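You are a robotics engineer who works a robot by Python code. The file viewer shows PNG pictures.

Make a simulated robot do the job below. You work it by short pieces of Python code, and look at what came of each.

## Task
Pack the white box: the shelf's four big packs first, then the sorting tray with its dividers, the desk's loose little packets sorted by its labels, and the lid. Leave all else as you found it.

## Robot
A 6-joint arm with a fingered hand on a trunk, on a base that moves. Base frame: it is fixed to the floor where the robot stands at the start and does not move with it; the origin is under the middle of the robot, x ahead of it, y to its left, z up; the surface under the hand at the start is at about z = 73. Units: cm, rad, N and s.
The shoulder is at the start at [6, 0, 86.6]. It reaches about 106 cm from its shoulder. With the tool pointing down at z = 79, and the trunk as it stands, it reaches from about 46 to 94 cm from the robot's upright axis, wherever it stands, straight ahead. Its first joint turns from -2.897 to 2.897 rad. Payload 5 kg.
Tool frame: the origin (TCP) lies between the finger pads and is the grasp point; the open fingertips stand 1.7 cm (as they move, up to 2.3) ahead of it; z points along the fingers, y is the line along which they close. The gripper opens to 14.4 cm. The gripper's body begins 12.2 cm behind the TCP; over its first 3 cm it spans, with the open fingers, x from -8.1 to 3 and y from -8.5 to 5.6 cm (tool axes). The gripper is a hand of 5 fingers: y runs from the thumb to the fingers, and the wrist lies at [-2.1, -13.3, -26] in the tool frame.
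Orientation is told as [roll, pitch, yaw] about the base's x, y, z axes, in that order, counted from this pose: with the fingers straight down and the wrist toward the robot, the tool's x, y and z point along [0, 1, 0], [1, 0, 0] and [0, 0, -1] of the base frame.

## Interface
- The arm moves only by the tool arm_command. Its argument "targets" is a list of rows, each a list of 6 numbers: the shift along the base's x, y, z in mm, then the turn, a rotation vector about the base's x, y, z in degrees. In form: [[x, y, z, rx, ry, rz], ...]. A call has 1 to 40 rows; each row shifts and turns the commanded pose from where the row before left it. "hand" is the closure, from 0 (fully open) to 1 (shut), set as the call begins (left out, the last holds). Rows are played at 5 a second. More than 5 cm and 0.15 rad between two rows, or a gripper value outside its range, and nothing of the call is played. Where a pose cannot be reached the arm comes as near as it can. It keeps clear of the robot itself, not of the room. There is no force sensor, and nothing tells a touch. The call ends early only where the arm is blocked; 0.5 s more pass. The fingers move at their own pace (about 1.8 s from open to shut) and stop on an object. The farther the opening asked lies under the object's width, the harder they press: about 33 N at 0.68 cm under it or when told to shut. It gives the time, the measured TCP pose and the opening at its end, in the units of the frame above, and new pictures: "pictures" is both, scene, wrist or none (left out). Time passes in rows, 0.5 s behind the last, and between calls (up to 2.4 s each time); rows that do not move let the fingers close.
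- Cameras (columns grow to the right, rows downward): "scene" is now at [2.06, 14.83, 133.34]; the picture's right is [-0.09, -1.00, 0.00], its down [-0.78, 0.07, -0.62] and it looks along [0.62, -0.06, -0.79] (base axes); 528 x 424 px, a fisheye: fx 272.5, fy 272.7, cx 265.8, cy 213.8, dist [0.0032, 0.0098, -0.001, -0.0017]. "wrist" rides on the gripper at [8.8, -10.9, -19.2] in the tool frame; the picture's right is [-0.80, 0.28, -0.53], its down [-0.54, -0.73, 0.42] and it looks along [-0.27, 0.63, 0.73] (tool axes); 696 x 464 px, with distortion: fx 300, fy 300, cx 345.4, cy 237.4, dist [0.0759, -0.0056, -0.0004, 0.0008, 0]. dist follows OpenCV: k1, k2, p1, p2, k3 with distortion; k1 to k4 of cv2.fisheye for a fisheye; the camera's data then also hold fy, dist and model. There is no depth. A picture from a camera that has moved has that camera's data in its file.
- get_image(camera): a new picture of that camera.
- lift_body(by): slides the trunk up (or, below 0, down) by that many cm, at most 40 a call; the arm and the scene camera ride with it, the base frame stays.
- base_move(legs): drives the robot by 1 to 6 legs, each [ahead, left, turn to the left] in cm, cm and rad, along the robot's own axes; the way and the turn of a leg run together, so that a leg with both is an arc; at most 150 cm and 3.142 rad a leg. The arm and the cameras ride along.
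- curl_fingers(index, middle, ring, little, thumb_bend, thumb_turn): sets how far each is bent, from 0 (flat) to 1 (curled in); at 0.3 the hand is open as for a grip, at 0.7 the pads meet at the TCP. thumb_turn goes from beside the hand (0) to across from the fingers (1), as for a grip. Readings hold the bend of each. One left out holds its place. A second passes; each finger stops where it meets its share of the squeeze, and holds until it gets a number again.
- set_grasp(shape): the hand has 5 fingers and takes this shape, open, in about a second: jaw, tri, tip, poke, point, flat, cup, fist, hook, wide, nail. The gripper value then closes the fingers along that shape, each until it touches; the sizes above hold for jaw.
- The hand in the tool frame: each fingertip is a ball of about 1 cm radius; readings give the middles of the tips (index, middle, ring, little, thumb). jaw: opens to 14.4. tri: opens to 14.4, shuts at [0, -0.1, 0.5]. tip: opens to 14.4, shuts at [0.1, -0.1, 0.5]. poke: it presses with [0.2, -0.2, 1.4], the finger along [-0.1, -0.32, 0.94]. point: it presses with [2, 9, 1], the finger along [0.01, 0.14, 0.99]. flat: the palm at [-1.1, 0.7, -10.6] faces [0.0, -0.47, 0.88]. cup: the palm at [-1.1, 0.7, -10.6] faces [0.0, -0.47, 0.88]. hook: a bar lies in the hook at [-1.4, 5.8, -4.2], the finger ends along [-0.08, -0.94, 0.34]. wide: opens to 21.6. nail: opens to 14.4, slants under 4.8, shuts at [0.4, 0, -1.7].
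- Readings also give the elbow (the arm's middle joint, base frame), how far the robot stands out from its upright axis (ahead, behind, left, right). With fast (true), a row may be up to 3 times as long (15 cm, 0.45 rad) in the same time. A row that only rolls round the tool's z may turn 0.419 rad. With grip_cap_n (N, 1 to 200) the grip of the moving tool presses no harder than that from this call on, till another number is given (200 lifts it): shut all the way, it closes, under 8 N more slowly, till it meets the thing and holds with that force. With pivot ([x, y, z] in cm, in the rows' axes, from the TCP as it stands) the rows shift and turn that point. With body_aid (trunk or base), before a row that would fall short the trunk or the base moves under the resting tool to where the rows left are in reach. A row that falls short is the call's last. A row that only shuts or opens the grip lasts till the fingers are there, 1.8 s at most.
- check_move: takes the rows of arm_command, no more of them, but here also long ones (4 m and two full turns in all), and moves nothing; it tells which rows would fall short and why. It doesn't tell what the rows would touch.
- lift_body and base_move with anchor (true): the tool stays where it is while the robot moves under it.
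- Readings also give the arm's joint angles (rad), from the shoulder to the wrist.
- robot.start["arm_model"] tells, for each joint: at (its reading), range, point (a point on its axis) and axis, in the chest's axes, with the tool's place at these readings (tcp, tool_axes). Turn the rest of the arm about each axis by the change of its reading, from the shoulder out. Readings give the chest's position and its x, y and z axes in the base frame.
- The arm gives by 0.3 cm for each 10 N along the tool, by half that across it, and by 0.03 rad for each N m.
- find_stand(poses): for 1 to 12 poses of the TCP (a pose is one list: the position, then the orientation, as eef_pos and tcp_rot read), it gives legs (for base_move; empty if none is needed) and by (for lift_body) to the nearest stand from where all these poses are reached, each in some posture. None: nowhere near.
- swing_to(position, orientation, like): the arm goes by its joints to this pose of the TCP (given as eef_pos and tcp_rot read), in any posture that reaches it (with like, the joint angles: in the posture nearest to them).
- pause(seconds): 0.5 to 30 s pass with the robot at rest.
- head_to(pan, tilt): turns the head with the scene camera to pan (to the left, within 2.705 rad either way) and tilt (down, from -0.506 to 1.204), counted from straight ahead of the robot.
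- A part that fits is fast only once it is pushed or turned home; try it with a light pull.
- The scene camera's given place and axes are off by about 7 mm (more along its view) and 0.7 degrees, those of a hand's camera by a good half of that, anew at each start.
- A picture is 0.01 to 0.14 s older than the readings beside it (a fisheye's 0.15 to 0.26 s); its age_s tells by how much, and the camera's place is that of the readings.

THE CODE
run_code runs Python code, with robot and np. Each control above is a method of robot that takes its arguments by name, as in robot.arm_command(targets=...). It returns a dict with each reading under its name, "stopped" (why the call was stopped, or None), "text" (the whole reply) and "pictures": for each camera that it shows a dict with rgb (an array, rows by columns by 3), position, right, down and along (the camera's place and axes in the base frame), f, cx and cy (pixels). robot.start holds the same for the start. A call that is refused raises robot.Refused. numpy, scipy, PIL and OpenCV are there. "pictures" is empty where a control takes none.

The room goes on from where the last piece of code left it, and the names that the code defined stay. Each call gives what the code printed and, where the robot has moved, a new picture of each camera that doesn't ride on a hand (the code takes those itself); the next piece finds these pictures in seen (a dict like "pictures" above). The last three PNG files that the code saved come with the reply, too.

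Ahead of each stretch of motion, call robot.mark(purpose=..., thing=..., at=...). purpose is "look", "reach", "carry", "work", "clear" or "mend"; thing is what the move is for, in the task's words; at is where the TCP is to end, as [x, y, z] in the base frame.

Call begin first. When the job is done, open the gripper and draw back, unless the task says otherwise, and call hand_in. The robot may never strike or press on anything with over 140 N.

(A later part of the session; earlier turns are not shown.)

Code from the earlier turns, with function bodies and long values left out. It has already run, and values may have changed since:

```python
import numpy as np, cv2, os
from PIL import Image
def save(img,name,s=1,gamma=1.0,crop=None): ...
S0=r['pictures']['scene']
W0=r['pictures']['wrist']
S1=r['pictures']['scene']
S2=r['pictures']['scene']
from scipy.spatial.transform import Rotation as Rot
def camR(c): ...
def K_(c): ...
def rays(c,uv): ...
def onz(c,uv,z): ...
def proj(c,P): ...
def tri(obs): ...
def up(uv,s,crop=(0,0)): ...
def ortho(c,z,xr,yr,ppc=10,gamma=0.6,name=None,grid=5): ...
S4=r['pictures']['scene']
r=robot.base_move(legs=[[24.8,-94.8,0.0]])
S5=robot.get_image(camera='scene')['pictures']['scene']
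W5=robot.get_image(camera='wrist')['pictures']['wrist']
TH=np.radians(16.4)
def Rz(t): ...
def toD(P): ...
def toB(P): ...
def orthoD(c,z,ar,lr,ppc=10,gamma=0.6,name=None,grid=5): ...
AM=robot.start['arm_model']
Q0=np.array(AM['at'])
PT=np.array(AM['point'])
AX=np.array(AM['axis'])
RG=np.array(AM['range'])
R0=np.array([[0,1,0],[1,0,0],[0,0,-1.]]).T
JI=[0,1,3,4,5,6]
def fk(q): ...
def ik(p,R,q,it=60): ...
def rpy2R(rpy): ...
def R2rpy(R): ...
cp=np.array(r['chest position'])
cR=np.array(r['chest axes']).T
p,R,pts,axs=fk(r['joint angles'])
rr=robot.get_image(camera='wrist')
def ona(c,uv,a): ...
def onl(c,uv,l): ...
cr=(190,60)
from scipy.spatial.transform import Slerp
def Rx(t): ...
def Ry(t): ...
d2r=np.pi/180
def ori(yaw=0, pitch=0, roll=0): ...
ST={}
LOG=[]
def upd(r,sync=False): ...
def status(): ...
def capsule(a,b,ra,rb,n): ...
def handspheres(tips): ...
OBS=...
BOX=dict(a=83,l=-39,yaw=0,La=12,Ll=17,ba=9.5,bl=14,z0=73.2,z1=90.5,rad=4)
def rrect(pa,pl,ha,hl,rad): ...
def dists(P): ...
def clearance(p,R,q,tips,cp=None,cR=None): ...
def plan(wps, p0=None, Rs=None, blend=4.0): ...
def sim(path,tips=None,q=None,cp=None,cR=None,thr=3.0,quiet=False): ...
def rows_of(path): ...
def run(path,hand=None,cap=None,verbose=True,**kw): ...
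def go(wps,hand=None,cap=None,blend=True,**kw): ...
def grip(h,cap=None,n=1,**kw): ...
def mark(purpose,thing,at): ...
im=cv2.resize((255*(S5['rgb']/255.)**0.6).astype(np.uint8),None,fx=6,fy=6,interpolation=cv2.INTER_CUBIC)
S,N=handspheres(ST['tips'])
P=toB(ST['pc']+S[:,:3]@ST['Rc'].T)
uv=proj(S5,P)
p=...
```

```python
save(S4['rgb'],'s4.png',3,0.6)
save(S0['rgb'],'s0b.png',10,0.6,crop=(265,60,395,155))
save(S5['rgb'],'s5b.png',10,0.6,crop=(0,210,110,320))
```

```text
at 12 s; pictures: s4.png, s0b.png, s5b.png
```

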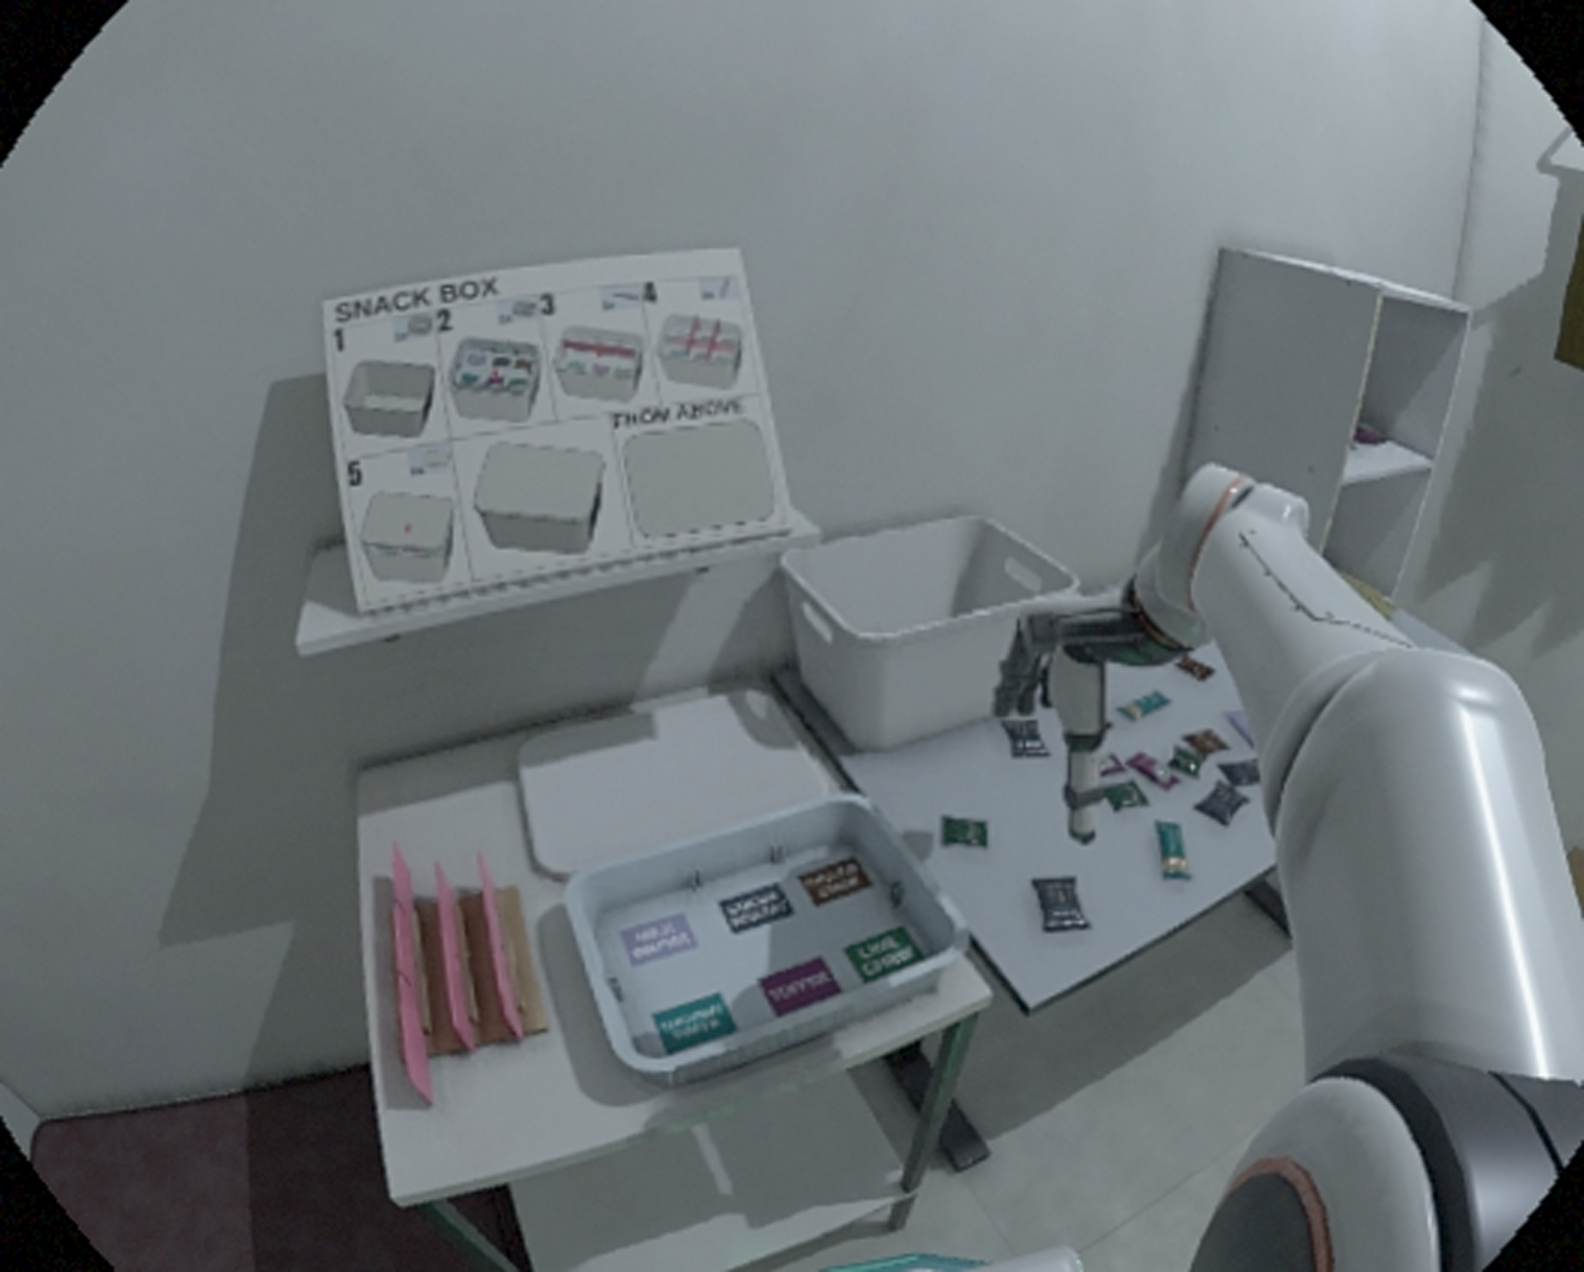

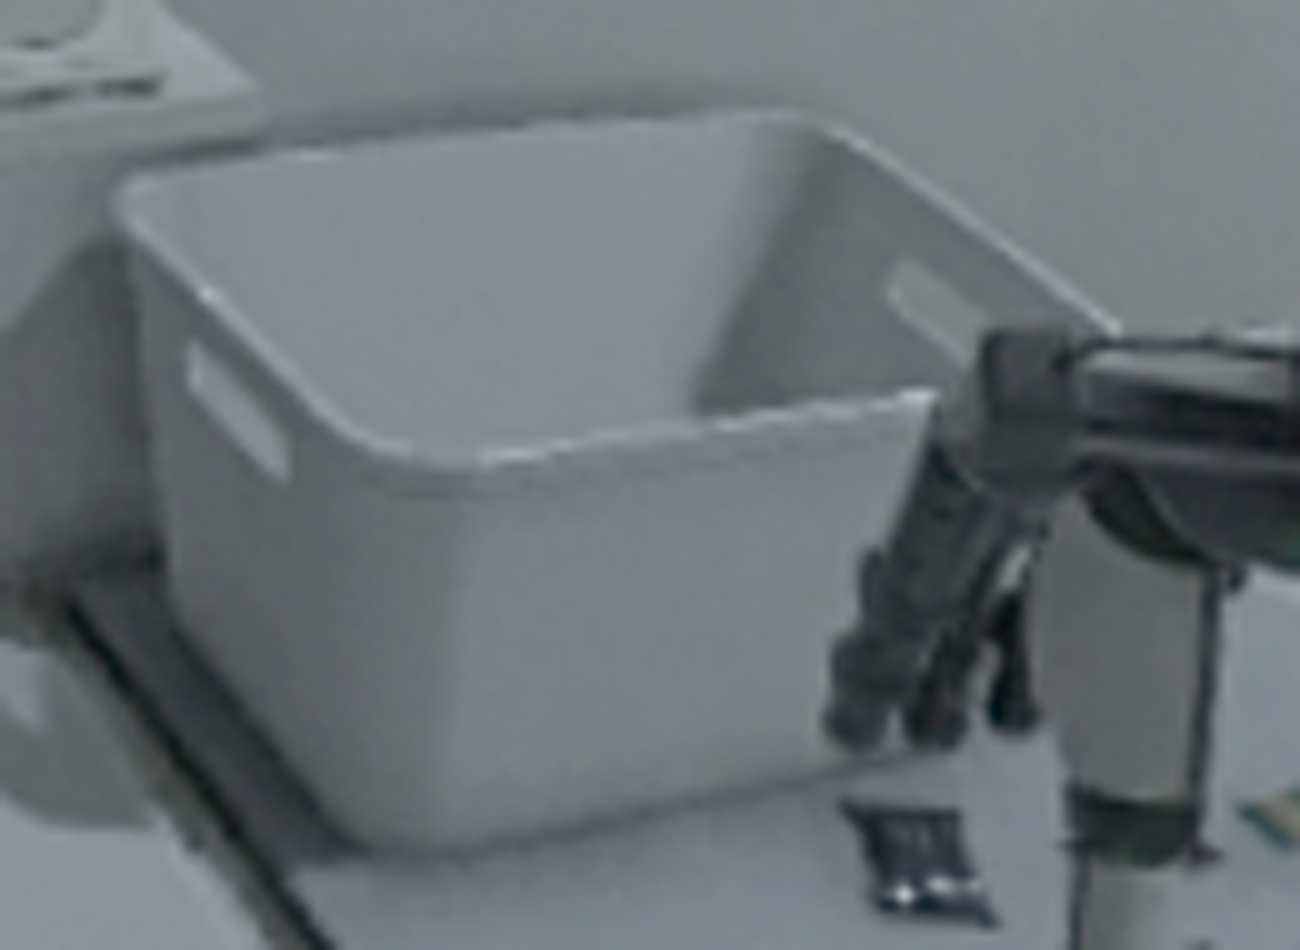

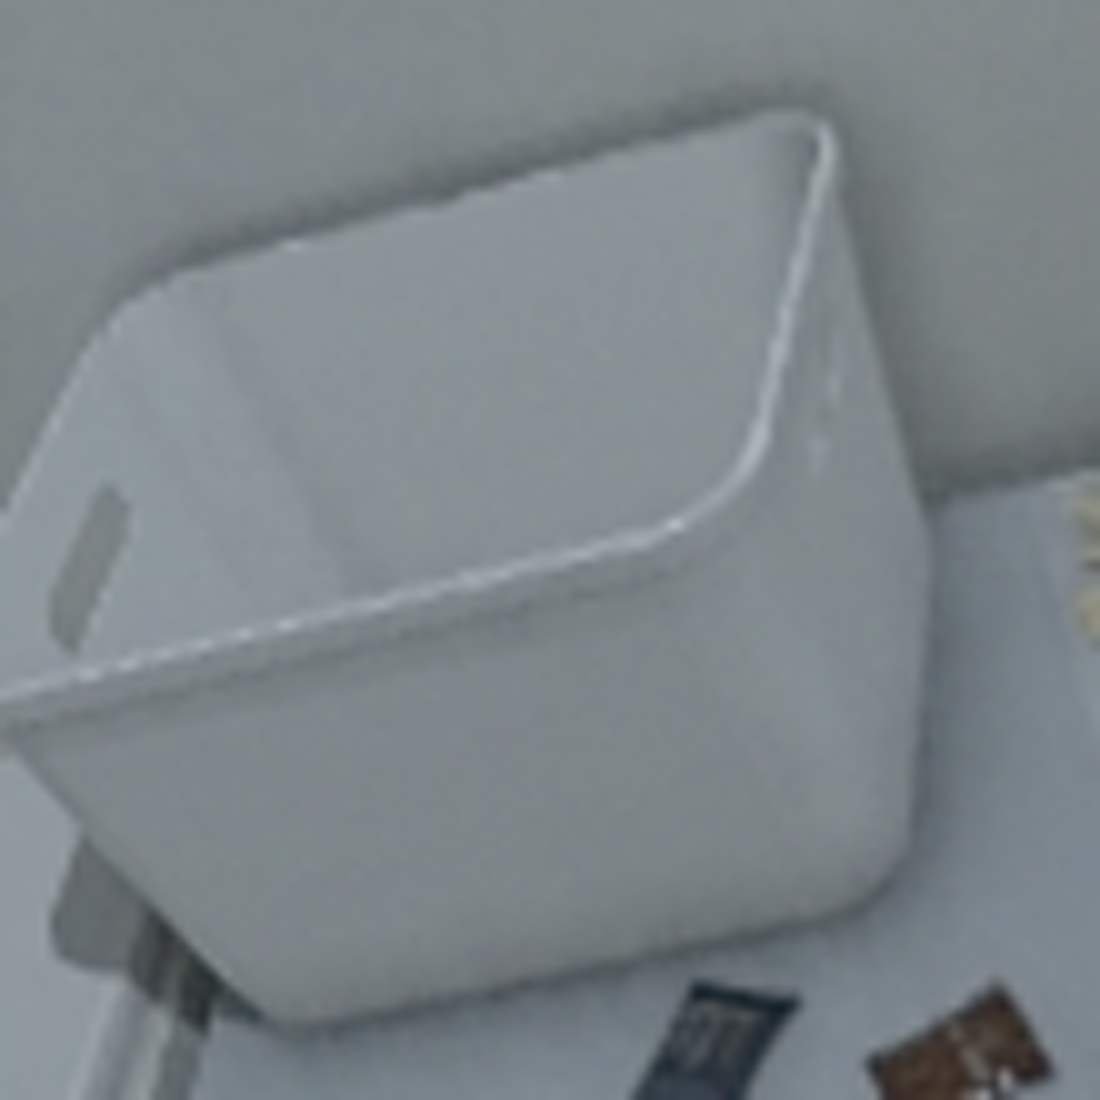

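```python
from scipy.optimize import least_squares
V={'S0':S0,'S1':S1,'S2':S2,'S4':S4,'S5':S5,'W0':W0,'W5':W5}
CAL={'S':np.zeros(6),'W':np.zeros(6)}; VD={}
def corr(c,d=None,e=None):
    # corrected camera, in the DESK frame
    k='S' if c['model']=='fisheye' else 'W'
    d=CAL[k] if d is None else d
    if e is not None: d=d+e
    R=Rz(TH).T@camR(c); p=toD(c['position'])+R@d[:3]; R=R@Rot.from_rotvec(d[3:]*d2r).as_matrix()
    o=dict(c); o['position']=p; o['right'],o['down'],o['along']=R.T; return o
def C(n): return corr(V[n],e=VD.get(n))
def patch(c,P,half,ppc,ax=((-1,0,0),(0,-1,0))):
    t=np.arange(-half,half+1e-6,1/ppc); A,B=np.meshgrid(t,t,indexing='ij')
    Q=np.array(P)+A.reshape(-1,1)*np.array(ax[0])+B.reshape(-1,1)*np.array(ax[1])
    uv=proj(c,Q).astype(np.float32).reshape(len(t),len(t),2)
    h,w=c['rgb'].shape[:2]
    ok=(uv[...,0]>0)&(uv[...,0]<w-1)&(uv[...,1]>0)&(uv[...,1]<h-1)
    return cv2.remap(c['rgb'],uv[...,0],uv[...,1],cv2.INTER_CUBIC).astype(np.float32),ok
def match(P,ref,others,half=3.2,search=3.0,ppc=10,thr=0.75):
    P=np.array(P,float); T,ok=patch(C(ref),P,half,ppc); obs={ref:proj(C(ref),P)[0]}; sc={}
    f=lambda im: cv2.GaussianBlur(np.sqrt(np.maximum(im,0)),(0,0),2.0)
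    for n in others:
        I,ok=patch(C(n),P,half+search,ppc)
        m=cv2.matchTemplate(f(I),f(T),cv2.TM_CCOEFF_NORMED); _,s,_,(x,y)=cv2.minMaxLoc(m); sc[n]=round(s,2)
        if s<thr or min(x,y)==0 or x==m.shape[1]-1 or y==m.shape[0]-1: continue
        if ok[y:y+T.shape[0],x:x+T.shape[1]].mean()<0.95: continue
        dx=0.5*(m[y,x-1]-m[y,x+1])/(m[y,x-1]-2*s+m[y,x+1]); dy=0.5*(m[y-1,x]-m[y+1,x])/(m[y-1,x]-2*s+m[y+1,x])
        obs[n]=proj(C(n),P+np.array([-((y+dy)/ppc-search),-((x+dx)/ppc-search),0]))[0]
    return obs,sc
PTS={}
def addm(name,ref,uv,z,others,**k):
    P=onz(C(ref),uv,z)[0]; o,sc=match(P,ref,others,**k); print(name,P,sc,list(o))
    if len(o)>1: PTS[name]=dict(obs=o,P=P)
for n,uv in [('lime',(918,636)),('ginger',(874,560)),('cocoa',(792,582)),('toffee',(833,660)),('milk',(695,612)),('coconut',(727,692))]:
    addm('L'+n,'S0',up(uv,3),75,['S2','S4','W0'])
for n,uv,oo in [('g1',(1004,521),['S2','S4','W0','S5']),('c1',(1096,601),['S2','S4','S5']),('c2',(1070,438),['S4','S5']),('t1',(1211,566),['S4','S5']),('t2',(1194,422),['S4','S5']),('b3',(1246,394),['S5']),('c3',(1262,529),['S4','S5']),('c4',(1291,505),['S5']),('b2',(1251,467),['S4','S5']),('m1',(1300,468),['S5']),('p2',(1197,486),['S4','S5'])]:
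    addm(n,'S0',up(uv,3),74,oo)
```

```text
Llime [ 45.38 -13.93  75.  ] {'S2': 0.97, 'S4': 0.95, 'W0': 0.68} ['S0', 'S2', 'S4']
Lginger [ 55.64 -14.27  75.  ] {'S2': 0.96, 'S4': 0.93, 'W0': 0.94} ['S0', 'S2', 'S4', 'W0']
Lcocoa [55.89 -5.62 75.  ] {'S2': 0.95, 'S4': 0.96, 'W0': 0.77} ['S0', 'S2', 'S4', 'W0']
Ltoffee [45.77 -5.56 75.  ] {'S2': 0.98, 'S4': 0.97, 'W0': 0.18} ['S0', 'S2', 'S4']
Lmilk [55.77  4.25 75.  ] {'S2': 0.95, 'S4': 0.94, 'W0': 0.04} ['S0', 'S2', 'S4']
Lcoconut [45.99  4.37 75.  ] {'S2': 0.97, 'S4': 0.96, 'W0': 0.0} ['S0', 'S2', 'S4']
g1 [ 56.73 -30.55  74.  ] {'S2': 0.99, 'S4': 0.99, 'W0': 0.97, 'S5': 0.9} ['S0', 'S2', 'S4', 'W0', 'S5']
c1 [ 43.27 -33.58  74.  ] {'S2': 0.94, 'S4': 0.95, 'S5': 0.84} ['S0', 'S2', 'S4', 'S5']
c2 [ 66.87 -46.91  74.  ] {'S4': 0.89, 'S5': 0.81} ['S0', 'S4', 'S5']
t1 [ 42.54 -49.89  74.  ] {'S4': 0.98, 'S5': 0.85} ['S0', 'S4', 'S5']
t2 [ 64.73 -67.24  74.  ] {'S4': 0.98, 'S5': 0.96} ['S0', 'S4', 'S5']
b3 [ 68.09 -81.88  74.  ] {'S5': 0.85} ['S0', 'S5']
c3 [ 44.92 -61.26  74.  ] {'S4': 0.99, 'S5': 0.93} ['S0', 'S4', 'S5']
c4 [ 46.87 -69.19  74.  ] {'S5': 0.92} ['S0', 'S5']
b2 [ 54.52 -68.86  74.  ] {'S4': 0.98, 'S5': 0.92} ['S0', 'S4', 'S5']
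m1 [ 52.09 -77.01  74.  ] {'S5': 0.59} ['S0']
p2 [ 53.94 -57.82  74.  ] {'S4': 0.98, 'S5': 0.65} ['S0', 'S4']
at 12 s; pictures: none, as the robot has not moved
```

```python
def addp(name,obs,sig=0.6):
    P,_=tri([(C(n),uv) for n,uv in obs.items()]); PTS[name]=dict(obs=obs,P=P,sig=sig)
addp('cartFR',{'S0':up((1020,682),3),'W0':up((328,860),2),'S2':up((558,1046),3),'S4':up((990,993),3)})
addp('deskFL',{'S0':up((1058,701),3),'S2':up((599,1040),3),'S4':up((1028,1007),3)})
addp('deskFR',{'S5':up((1173,905),3),'W5':up((734,884),2),'S2':up((934,556),3)})
addp('shFL',{'S5':up((345,1518),7,(190,60)),'W5':up((212,262),2)})
addp('shMR',{'S5':up((1098,800),7,(190,60)),'W5':up((1064,213),2),'S2':up((792,395),3),'S4':up((1430,461),3)})
addp('shTL',{'S5':up((225,138),7,(190,60)),'S2':up((692,257),3),'S4':up((1379,284),3)})
addp('shBR',{'S5':up((737,1045),7,(190,60)),'W5':up((735,240),2)},1.0)
addp('banR',{'S5':up((975,1360),7,(190,60)),'W5':up((688,477),2)},0.8)
addp('banL',{'S5':up((838,1424),7,(190,60)),'W5':up((578,456),2)},0.8)
# curves: rounded rectangles, params a,l,yaw,ha,hl,rad,z
CUR={'boxrim':dict(x=np.array([82,-39,0,12,17,4,90.]),obs={
 'S0':up([(122,205),(200,290),(290,380),(380,448),(500,462),(700,432),(910,399),(1110,325),(960,215),(820,125),(760,115),(520,132),(310,157),(160,180)],10,(265,60)),
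 'S5':up([(90,676),(290,625),(470,580),(675,526),(745,470),(780,340),(822,165),(800,115),(550,178),(292,247),(140,300),(40,455)],10,(0,210)),
 'W0':up([(652,30),(639,130),(655,185),(720,235),(860,310),(966,270),(948,210),(900,165),(800,88),(700,8)],2),
 'S4':up([(785,562),(825,605),(870,637),(960,618),(1060,594),(1077,580),(1030,548),(970,518),(880,531)],3)}),
 'boxbot':dict(x=np.array([82,-39,0,9.5,14,3.5,73.5]),obs={
 'S0':up([(185,630),(280,750),(370,845),(450,853),(640,815),(820,775)],10,(265,60)),
 'S5':up([(290,1032),(500,995),(700,950),(850,905),(905,850),(925,680)],10,(0,210)),
 'W0':up([(566,330),(590,362),(650,388),(715,417)],2)})}
def curve_res(c,x,uv):
    P=onz(c,uv,x[6]); Pl=(P-np.array([x[0],x[1],0]))@Rz(x[2]*d2r)
    d=rrect(Pl[:,0],Pl[:,1],x[3],x[4],x[5])
    g=[]
    for du in ([0.5,0],[0,0.5]):
        P2=(onz(c,uv+np.array(du),x[6])-np.array([x[0],x[1],0]))@Rz(x[2]*d2r); g.append((rrect(P2[:,0],P2[:,1],x[3],x[4],x[5])-d)/0.5)
    return d/np.hypot(*g)
def BA(extra=None,show=True):
    vn=list(V); pn=list(PTS); cn=list(CUR)
    x0=np.r_[CAL['S'],CAL['W'],np.concatenate([VD.get(n,np.zeros(6)) for n in vn]),np.concatenate([PTS[n]['P'] for n in pn]),np.concatenate([CUR[n]['x'] for n in cn]) if cn else []]
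    def unpack(x):
        cal={'S':x[:6],'W':x[6:12]}; i=12; vd={}
        for n in vn: vd[n]=x[i:i+6]; i+=6
        P={}
        for n in pn: P[n]=x[i:i+3]; i+=3
        cu={}
        for n in cn: cu[n]=x[i:i+7]; i+=7
        return cal,vd,P,cu
    byv={n:[(k,PTS[k]['obs'][n],PTS[k].get('sig',0.35)) for k in pn if n in PTS[k]['obs']] for n in vn}
    def f(x,rep=False):
        cal,vd,P,cu=unpack(x); res=[cal['S']/np.array([.4,.4,.7,.45,.45,.45]),cal['W']/np.array([.22,.22,.4,.25,.25,.25])]
        for n in vn:
            res.append(vd[n]/np.array([.1,.1,.1,.08,.08,.08])); c=corr(V[n],cal[n[0]],vd[n])
            if byv[n]:
                e=proj(c,[P[k] for k,_,_ in byv[n]])-np.array([u for _,u,_ in byv[n]]); res.append((e/np.array([s for _,_,s in byv[n]])[:,None]).ravel())
                if rep: print(n,'rms %.2f'%np.sqrt((e**2).mean()),[(byv[n][i][0],e[i].round(1).tolist()) for i in range(len(e)) if np.abs(e[i]).max()>1.3])
            for k in cn:
                if n in CUR[k]['obs']:
                    e=curve_res(c,cu[k],CUR[k]['obs'][n]); res.append(e/0.6)
                    if rep: print('  ',k,n,'rms %.2f'%np.sqrt((e**2).mean()))
        if extra: res.append(np.array(extra(P,cu)))
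        return np.concatenate(res)
    s=least_squares(f,x0,loss='soft_l1',f_scale=2.0,x_scale=1.0,max_nfev=25)
    cal,vd,P,cu=unpack(s.x); CAL.update(cal); VD.update(vd)
    for n in pn: PTS[n]['P']=P[n]
    for n in cn: CUR[n]['x']=cu[n]
    if show:
        f(s.x,True); print('cal',CAL)
    return P,cu
def extra(P,cu):
    b,t=cu['boxbot'],cu['boxrim']
    return [(b[0]-t[0])/.1,(b[1]-t[1])/.1,(b[2]-t[2])/.1,(b[6]-P['deskFR'][2]-0.3)/.3,(P['deskFL'][2]-P['deskFR'][2])/.1,(P['shFL'][2]-P['deskFR'][2]-1.2)/.2,(P['shBR'][2]-P['shFL'][2])/.1,(P['deskFR'][2]-73)/.6]+[(P['L'+n][2]-P['Llime'][2])/.05 for n in ['ginger','cocoa','toffee','milk','coconut']]
P,cu=BA(extra)
for k in P: print(k,P[k])
print(cu)
```

```text
S0 rms 0.23 []
   boxrim S0 rms 0.23
   boxbot S0 rms 0.16
S2 rms 0.29 []
S4 rms 0.28 []
   boxrim S4 rms 0.39
S5 rms 0.27 []
   boxrim S5 rms 0.27
   boxbot S5 rms 0.26
W0 rms 0.24 []
   boxrim W0 rms 0.65
   boxbot W0 rms 0.36
W5 rms 0.16 []
cal {'S': array([ 0.18,  0.34, -0.  , -0.37,  0.02, -0.18]), 'W': array([ 0.05, -0.12,  0.57, -0.31, -0.19,  0.37])}
Llime [ 45.53 -14.45  73.14]
Lginger [ 55.93 -14.59  73.17]
Lcocoa [56.27 -6.01 73.1 ]
Ltoffee [45.92 -5.9  73.14]
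Lmilk [56.04  4.15 73.14]
Lcoconut [46.09  4.27 73.14]
g1 [ 56.07 -30.4   73.37]
c1 [ 42.7  -33.53  73.36]
c2 [ 66.21 -46.65  73.44]
t1 [ 41.84 -49.8   73.41]
t2 [ 63.33 -65.94  74.17]
b3 [ 67.23 -81.16  73.67]
c3 [ 44.33 -61.1   73.5 ]
c4 [ 46.28 -69.05  73.46]
b2 [ 53.93 -68.66  73.41]
p2 [ 53.18 -57.43  73.61]
cartFR [ 37.24 -21.41  72.62]
deskFL [ 34.01 -23.27  73.13]
deskFR [  33.27 -142.33   73.14]
shFL [  63.55 -103.99   74.4 ]
shMR [  63.8  -141.65  103.19]
shTL [  63.71 -102.78  132.64]
shBR [  93.14 -141.41   74.41]
banR [  60.38 -136.77   74.5 ]
banL [  57.84 -126.79   76.1 ]
{'boxrim': array([ 81.35, -40.37,   0.4 ,  11.82,  16.04,   3.52,  91.37]), 'boxbot': array([ 81.35, -40.34,   0.39,   9.64,  13.79,   3.66,  73.58])}
at 12 s; pictures: none, as the robot has not moved
```

```python
BOX.update(a=81.35,l=-40.35,yaw=0.4,La=12.1,Ll=16.3,ba=9.6,bl=13.7,z0=73.1,z1=91.4,rad=3.6)
OBS.update({'shelfL':((63.4,93.6),(-104.0,-102.7),(73,132.7)),'shelfR':((63.4,93.6),(-142.8,-141.5),(73,132.7)),
 'shelfM':((63.4,93.6),(-142,-103),(102.0,103.3)),'shelfT':((63.4,93.6),(-142,-103),(131.3,132.7)),'shelfB':((63.4,93.6),(-142,-103),(73,74.35)),
 'desk':((33.5,94),(-142.5,-23),(69,73.1)),'wall':((94.2,110),(-250,100),(0,250)),'cart':((37,93),(-21.4,34),(70,73))})
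print('feet',onz(C('S0'),up([(970,872),(1000,860),(1320,700),(1340,692)],3),3),onz(C('S5'),up([(925,1170),(957,1157)],3),3))
ortho(C('W5'),76,(52,98),(-145,-100),20,name='a.png',gamma=0.55,grid=2)
ortho(C('S5'),76,(52,98),(-145,-100),20,name='b.png',gamma=0.55,grid=2);
```

```text
feet [[  42.48  -32.91    3.  ]
 [  42.31  -38.83    3.  ]
 [  42.35 -124.83    3.  ]
 [  41.66 -131.88    3.  ]] [[  41.81 -126.32    3.  ]
 [  41.29 -132.22    3.  ]]
at 12 s; pictures: a.png, b.png
```

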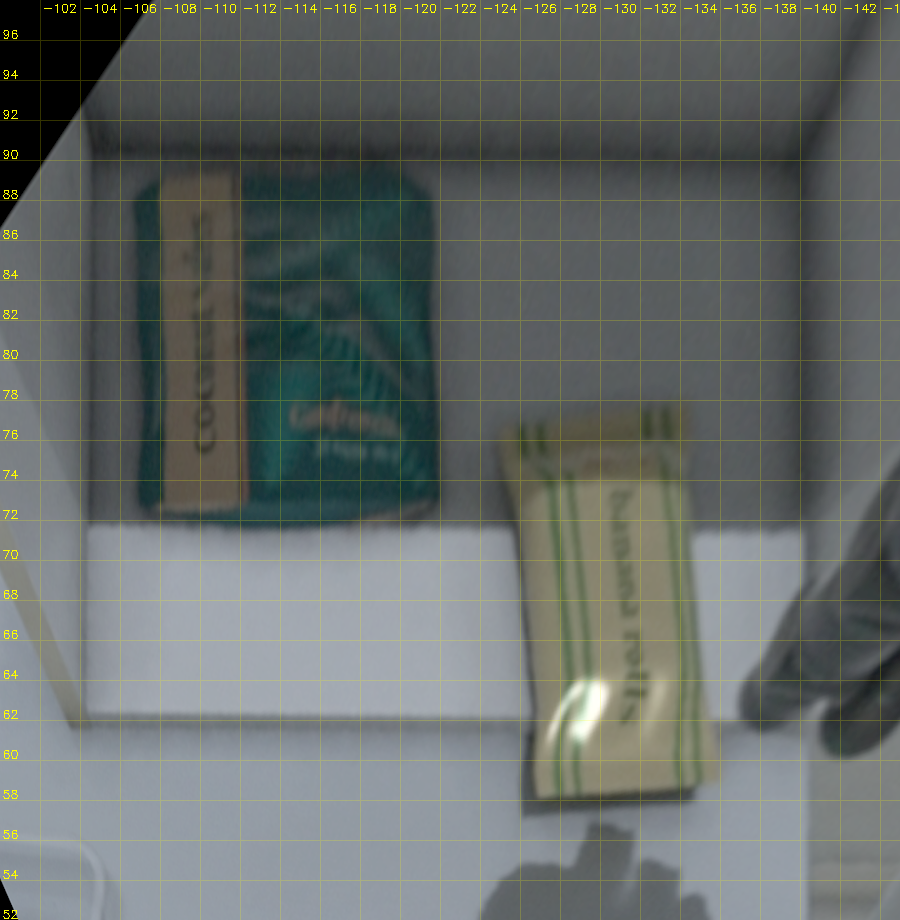

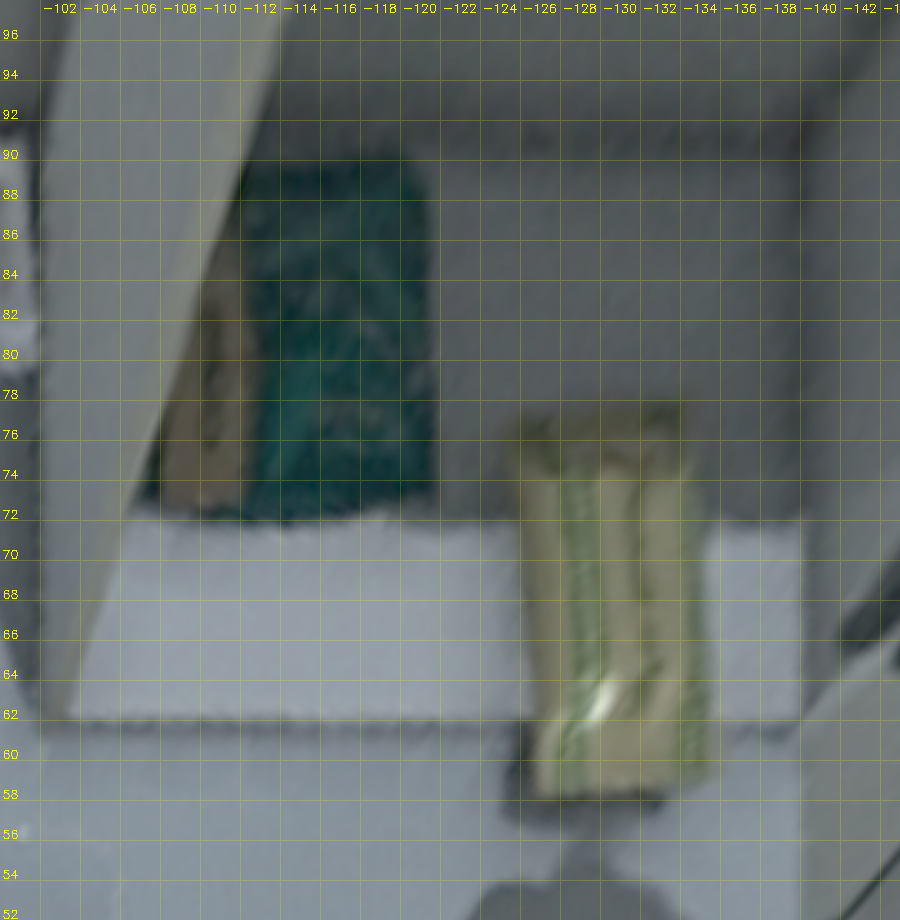

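```python
JO=np.array([[0.9,8.2,0.5],[-1.6,8.2,0.6],[-3.9,8.3,0],[-6.1,8,-2.7],[0,-8.3,0.3]]); JS=np.array([[0.9,1,0.6],[-1.6,1,0.6],[-3.9,1.1,0],[-6,1.4,-1.7],[0,-1.1,0.4]])
def jaw(h):
    t=JO*(1-h)+JS*h; t[:,2]+=0.6*4*h*(1-h); return t
Rg=ori(-85,20,-4)
p1=plan([((52,-131.8,80),Rg)])
q=sim(p1,jaw(0.15))
p2=plan([((58,-131.3,77.6),None,3),((66.5,-130.6,76.9),None,3)],p1[-1][0],Rg)
q=sim(p2,jaw(0.2),q)
print(np.array([66.5,-130.6,76.9])+jaw(0.37)@Rg.T)
```

```text
rows 11 ikerr 0.00 qend [ 0.15  0.03  2.13 -1.21  0.63  1.79] margin [2.38 1.23 0.39 1.65 1.89 1.21] maxdq 0.41 min|q6| 0.45
   close: []
rows 7 ikerr 0.00 qend [ 0.02  0.4   1.73 -1.22  0.77  1.81] margin [2.71 1.49 0.43 1.6  2.1  1.13] maxdq 0.09 min|q6| 0.63
   close: [((0.2, 6), ('shelfB', 'tip4')), ((0.6, 6), ('shelfB', 'tip2')), ((0.8, 6), ('shelfB', 'tip1')), ((1.5, 6), ('desk', 'tip4')), ((1.7, 6), ('shelfB', 'th')), ((1.7, 6), ('shelfB', 'tip0')), ((1.8, 6), ('desk', 'tip2')), ((1.9, 6), ('shelfB', 'f2')), ((2.0, 6), ('desk', 'tip1')), ((2.1, 6), ('shelfB', 'f1'))]
[[  68.17 -136.06   76.72]
 [  65.85 -136.34   75.83]
 [  63.5  -136.66   75.63]
 [  60.67 -136.67   77.09]
 [  66.35 -125.07   75.5 ]]
at 12 s; pictures: none, as the robot has not moved
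```

```python
def snap(n,cam='wrist',s=2,g=0.65,show=True):
    V[n]=robot.get_image(camera=cam)['pictures'][cam]
    if show: save(V[n]['rgb'],n+'.png',s if cam=='wrist' else 3,g)
    return V[n]
Rg=ori(-85,20,-3)
mark('reach','big pack (banana rolls)',(66.5,-130.6,77.0))
go([((52,-131.8,80),Rg,3.2)],hand=0.18)
snap('W6'); snap('S6','scene');
```

```text
t 15.2 stopped None | cmd [  52.  -131.8   80. ] meas-cmd [-0.14 -0.03  0.1 ] fk-cmd [-0.06  0.01  0.2 ] rot err deg [-0.3   0.12  0.  ]
  open 11.83 jaw bend [0.37, 0.37, 0.37, 0.39, 0.37, 0.98] tips [[0.89, 6.82, 0.58], [-1.62, 6.89, 0.52], [-3.88, 6.97, 0.01], [-6.03, 6.79, -2.05], [0.0, -6.99, 0.41]]
  q [0.159, 0.023, 0.0, 2.126, -1.173, 0.63, 1.756] chest [ -2.88 -97.82  86.63] head -0.002
at 15 s; pictures: scene, W6.png, S6.png
```

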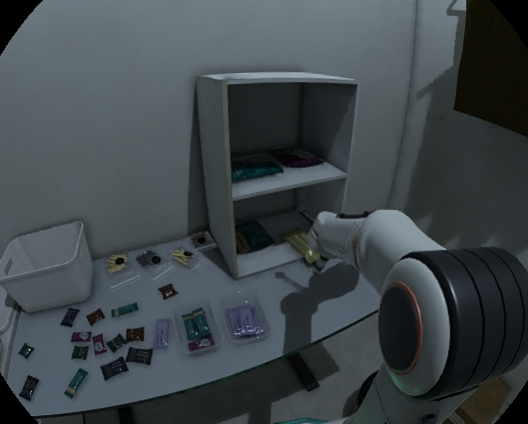

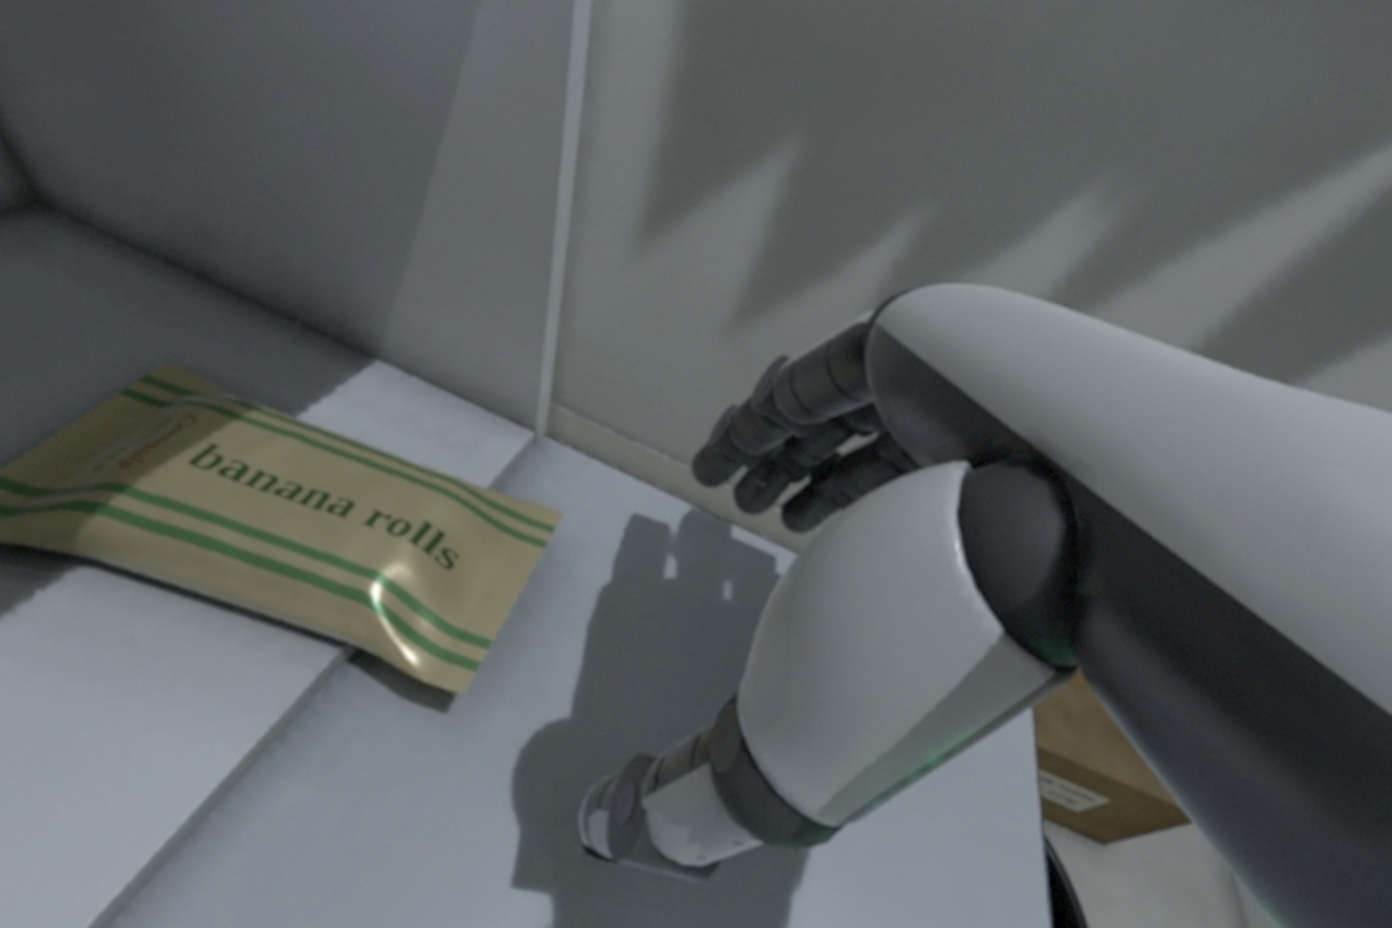

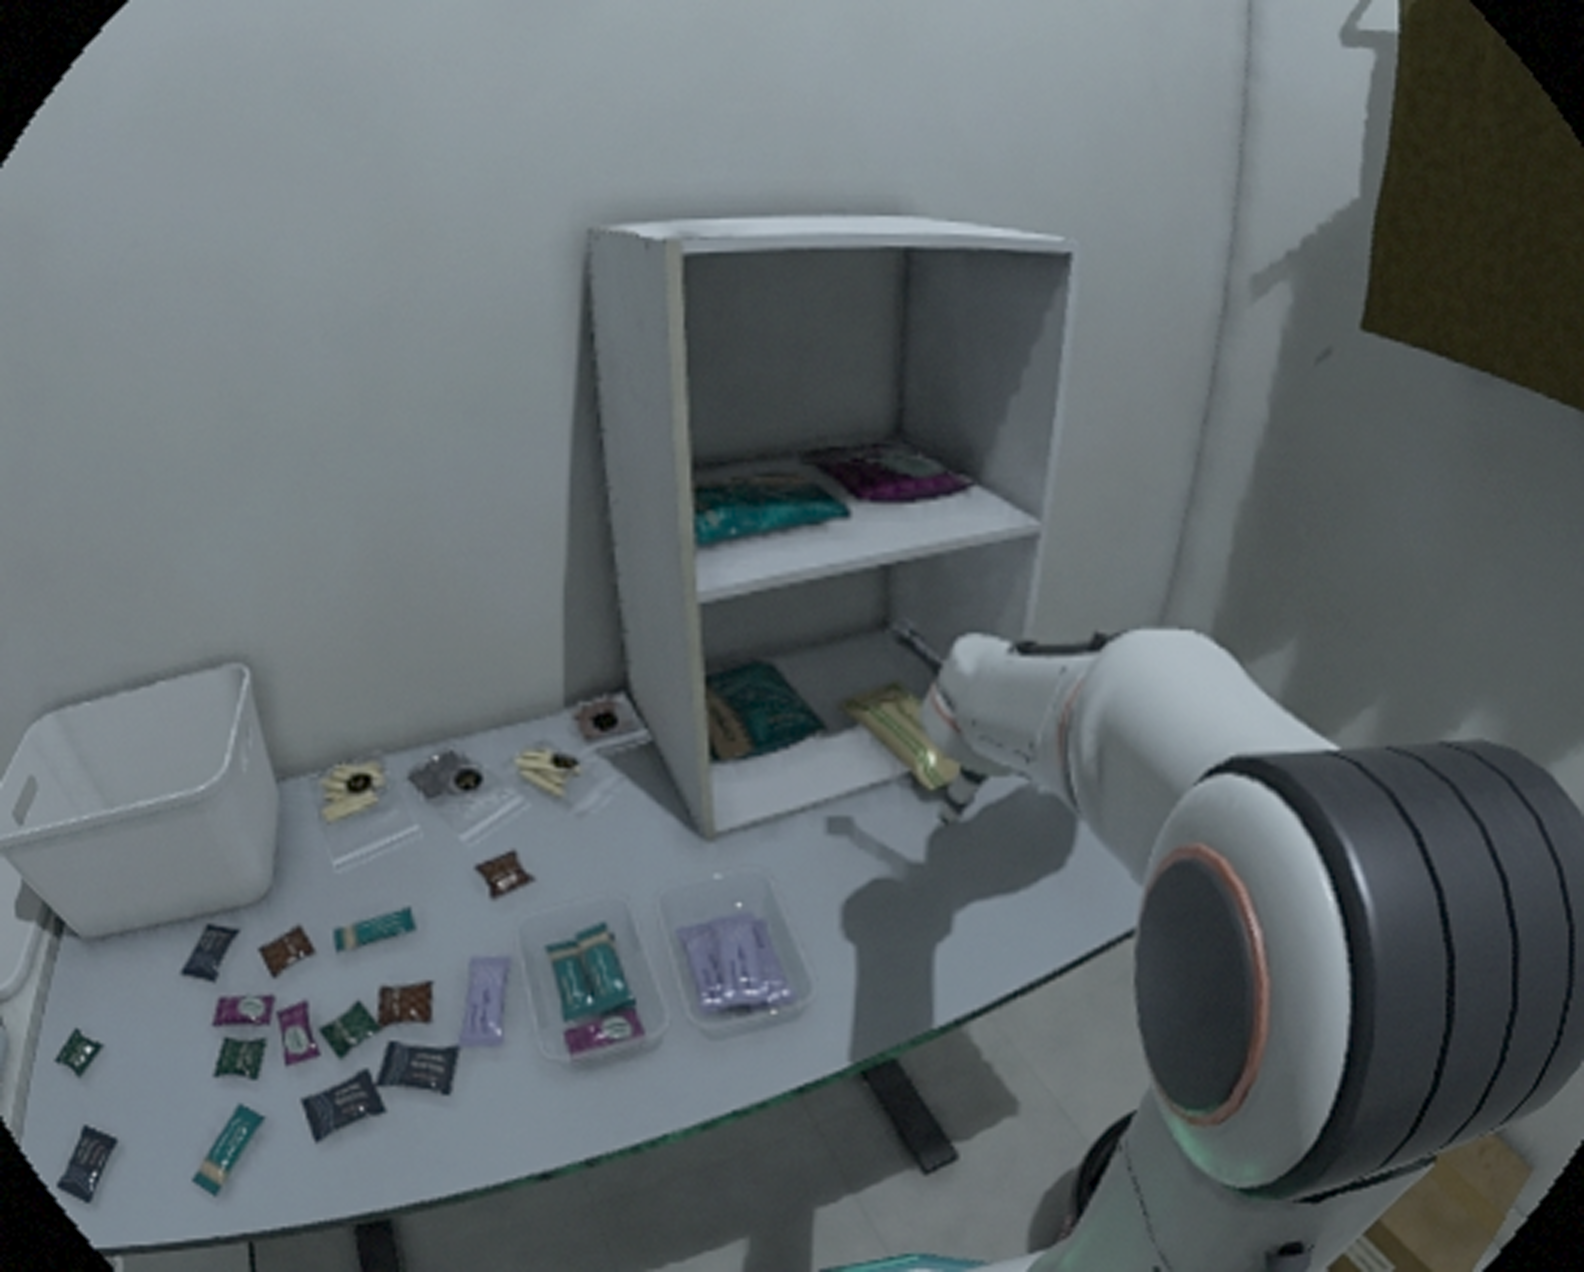

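```python
def jaw(h): return JO*(1-h)+JS*h
PTS['banR']['obs']['W6']=up((563,513),2); PTS['banL']['obs']['W6']=up((463,695),2)
PTS['shBR']['obs']['W6']=up((38,200),2)
addp('banBR',{'W5':up((684,299),2),'W6':up((166,363),2),'S5':up((768,1172),7,(190,60))},0.8)
addp('ban_b',{'W5':up((648,321),2),'W6':up((198,458),2)},1.0)
addp('ban_s',{'W5':up((640,428),2),'W6':up((447,560),2)},1.0)
addp('shFR',{'W6':up((535,432),2),'S5':up((1012,1305),7,(190,60))},0.8)
P,cu=BA(extra)
for k in ['banR','banL','banBR','ban_b','ban_s','shFR','shFL','shBR','shMR','deskFR']: print(k,P[k])
ortho(C('W6'),76,(52,88),(-145,-115),20,name='a.png',gamma=0.55,grid=2);
```

```text
S0 rms 0.23 []
   boxrim S0 rms 0.23
   boxbot S0 rms 0.16
S2 rms 0.29 []
S4 rms 0.27 []
   boxrim S4 rms 0.39
S5 rms 0.35 []
   boxrim S5 rms 0.27
   boxbot S5 rms 0.25
W0 rms 0.24 []
   boxrim W0 rms 0.64
   boxbot W0 rms 0.36
W5 rms 0.35 []
W6 rms 0.19 []
cal {'S': array([ 0.18,  0.35,  0.  , -0.37,  0.01, -0.19]), 'W': array([ 0.03, -0.12,  0.56, -0.33, -0.21,  0.37])}
banR [  58.78 -135.49   76.67]
banL [  58.15 -126.96   75.61]
banBR [  77.33 -134.02   76.59]
ban_b [  71.7  -130.21   77.43]
ban_s [  61.67 -131.05   76.57]
shFR [  63.35 -141.26   74.42]
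shFL [  63.46 -103.97   74.44]
shBR [  93.04 -141.37   74.44]
shMR [  63.89 -141.72  103.11]
deskFR [  33.24 -142.26   73.18]
at 15 s; pictures: a.png
```

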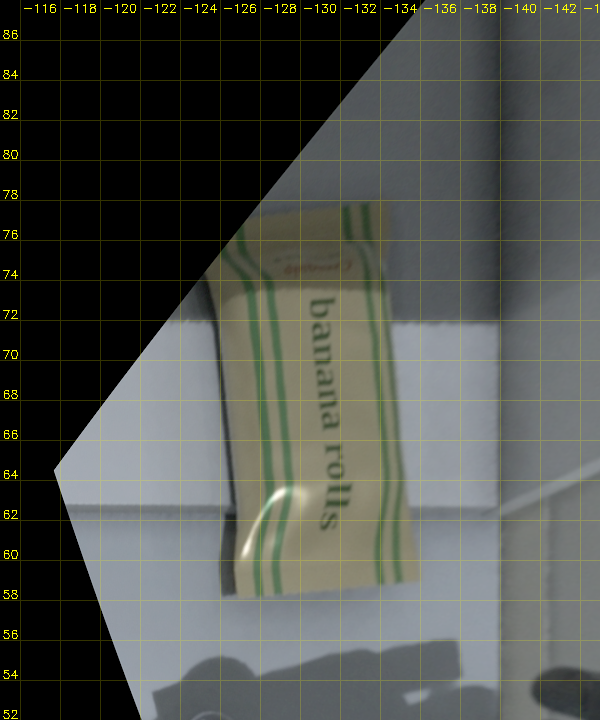

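```python
go([((57.5,-131.3,77.2),None,3),((66.6,-130.5,76.65),None,3)],hand=0.18)
grip(1.0,cap=15)
snap('W7');
```

```text
t 17.1 stopped None | cmd [  66.6  -130.5    76.65] meas-cmd [-0.15  0.01 -0.04] fk-cmd [-0.    0.06  0.04] rot err deg [-0.14  0.31 -0.12]
  open 11.83 jaw bend [0.37, 0.37, 0.37, 0.39, 0.37, 0.98] tips [[0.89, 6.82, 0.58], [-1.62, 6.89, 0.52], [-3.88, 6.97, 0.01], [-6.03, 6.79, -2.05], [0.0, -6.99, 0.41]]
  q [0.019, 0.403, 0.0, 1.723, -1.197, 0.764, 1.794] chest [ -2.82 -97.82  86.62] head -0.002
t 19.4 stopped None | cmd [  66.6  -130.5    76.65] meas-cmd [-0.17 -0.02 -0.01] fk-cmd [0.06 0.06 0.19] rot err deg [-0.31  0.23 -0.06]
  open 5.95 jaw bend [0.54, 0.55, 0.55, 0.6, 0.52, 1.0] tips [[0.74, 3.96, 0.65], [-1.45, 3.73, 0.55], [-3.93, 3.75, 0.01], [-6.14, 3.09, -1.72], [0.14, -4.54, 0.52]]
  q [0.019, 0.401, 0.0, 1.724, -1.199, 0.761, 1.799] chest [ -2.82 -97.82  86.63] head -0.002
at 20 s; pictures: scene, W7.png
```

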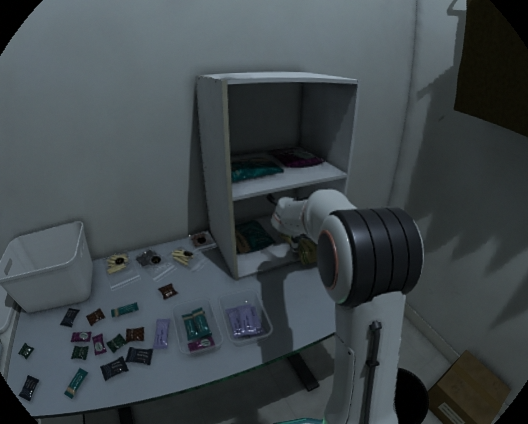

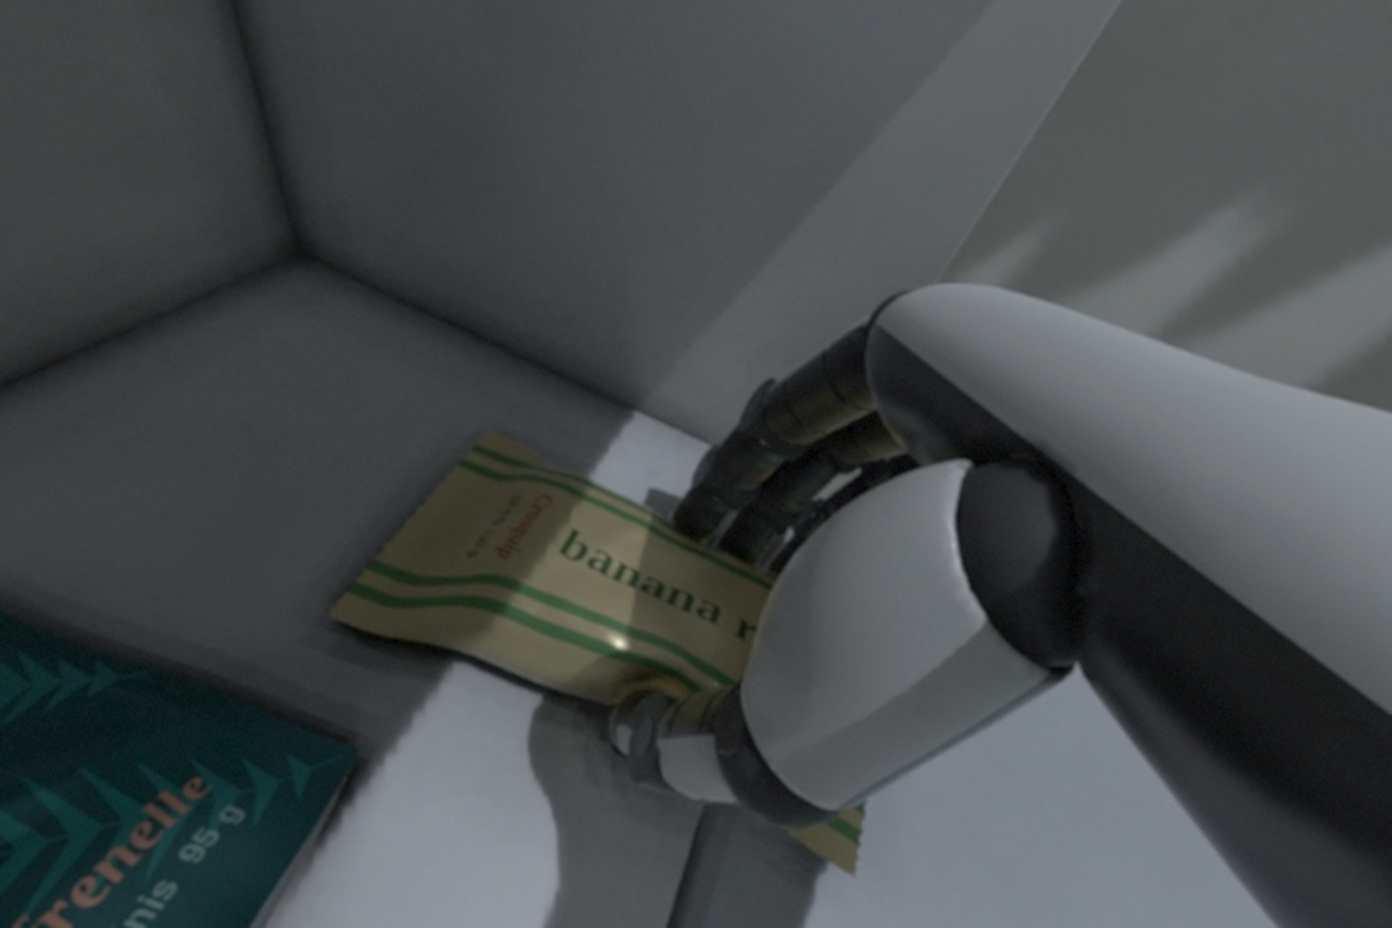

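```python
def lift(by):
    pc,Rc=ST['pc'].copy(),ST['Rc']; z0=ST['cp'][2]
    r=robot.lift_body(by=by); upd(r,True); status(); return r
def drive(a,l,dh=0.0,**kw):
    h=ST['r']['robot x, y, heading'][2]; cur=(ST['cp'][:2]+toD(list(ST['r']['robot x, y, heading'][:2])+[0])[:2])/2
    d=Rz(h).T@toB([a-cur[0],l-cur[1],0])
    r=robot.base_move(legs=[[float(d[0]),float(d[1]),float(dh)]],**kw); upd(r,True); status(); return r
def head(pan,tilt):
    r=robot.head_to(pan=pan,tilt=tilt); upd(r); return r
pth=plan([((65.5,-130.6,77.6),None,2.5),((54,-131,79),None,4),((48,-124,85),ori(-88,10,0),4)])
q=sim(pth,thr=2)
cpB=np.array([6,-44,101.6]); 
pB=pth[-1][0]+cpB-ST['cp']
p3=plan([((76,-46.5,101),ori(-90,3,0)),((79.8,-46.5,97),None),((79.8,-46.5,77.8),None)],pB,pth[-1][1])
sim(p3,jaw(0.3),q,cp=cpB,thr=3)
mark('carry','big pack (banana rolls)',(79.8,-46.5,77.8))
run(pth)
snap('W8');
```

```text
rows 9 ikerr 0.00 qend [-0.   -0.1   2.07 -1.02  1.09  1.39] margin [2.76 1.36 0.47 1.66 1.77 1.18] maxdq 0.15 min|q6| 0.67
   close: [((0.8, 0), ('shelfB', 'tip2')), ((0.8, 0), ('shelfB', 'tip4')), ((1.0, 0), ('shelfB', 'tip1')), ((1.4, 2), ('shelfM', 'cam')), ((1.6, 0), ('shelfB', 'tip0')), ((1.9, 0), ('desk', 'tip2'))]
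rows 15 ikerr 0.00 qend [-0.48  0.84  1.29 -1.1   1.42  1.7 ] margin [2.38 1.22 0.5  1.66 1.07 1.3 ] maxdq 0.15 min|q6| 1.09
   close: [((-0.7, 14), ('box', 'f0')), ((-0.7, 14), ('box', 'f1')), ((-0.6, 14), ('box', 'f2')), ((-0.3, 14), ('box', 'f3')), ((0.7, 14), ('box', 'tip0')), ((0.7, 14), ('box', 'tip1')), ((0.7, 14), ('box', 'tip2')), ((0.7, 14), ('box', 'tip3')), ((0.8, 14), ('box', 'palm'))]
t 22.2 stopped None | cmd [  48. -124.   85.] meas-cmd [-0.18  0.06  0.12] fk-cmd [-0.09  0.06  0.24] rot err deg [-0.    0.14  0.07]
  open 0.16 jaw bend [0.71, 0.72, 0.71, 0.71, 0.63, 1.0] tips [[0.92, 0.09, 0.5], [-1.73, 0.11, 0.52], [-3.93, 0.24, 0.08], [-6.06, 0.56, -1.7], [0.2, -2.09, 0.26]]
  q [-0.003, -0.105, 0.0, 2.061, -1.018, 1.098, 1.377] chest [ -2.88 -97.8   86.62] head -0.002
at 22 s; pictures: scene, W8.png
```

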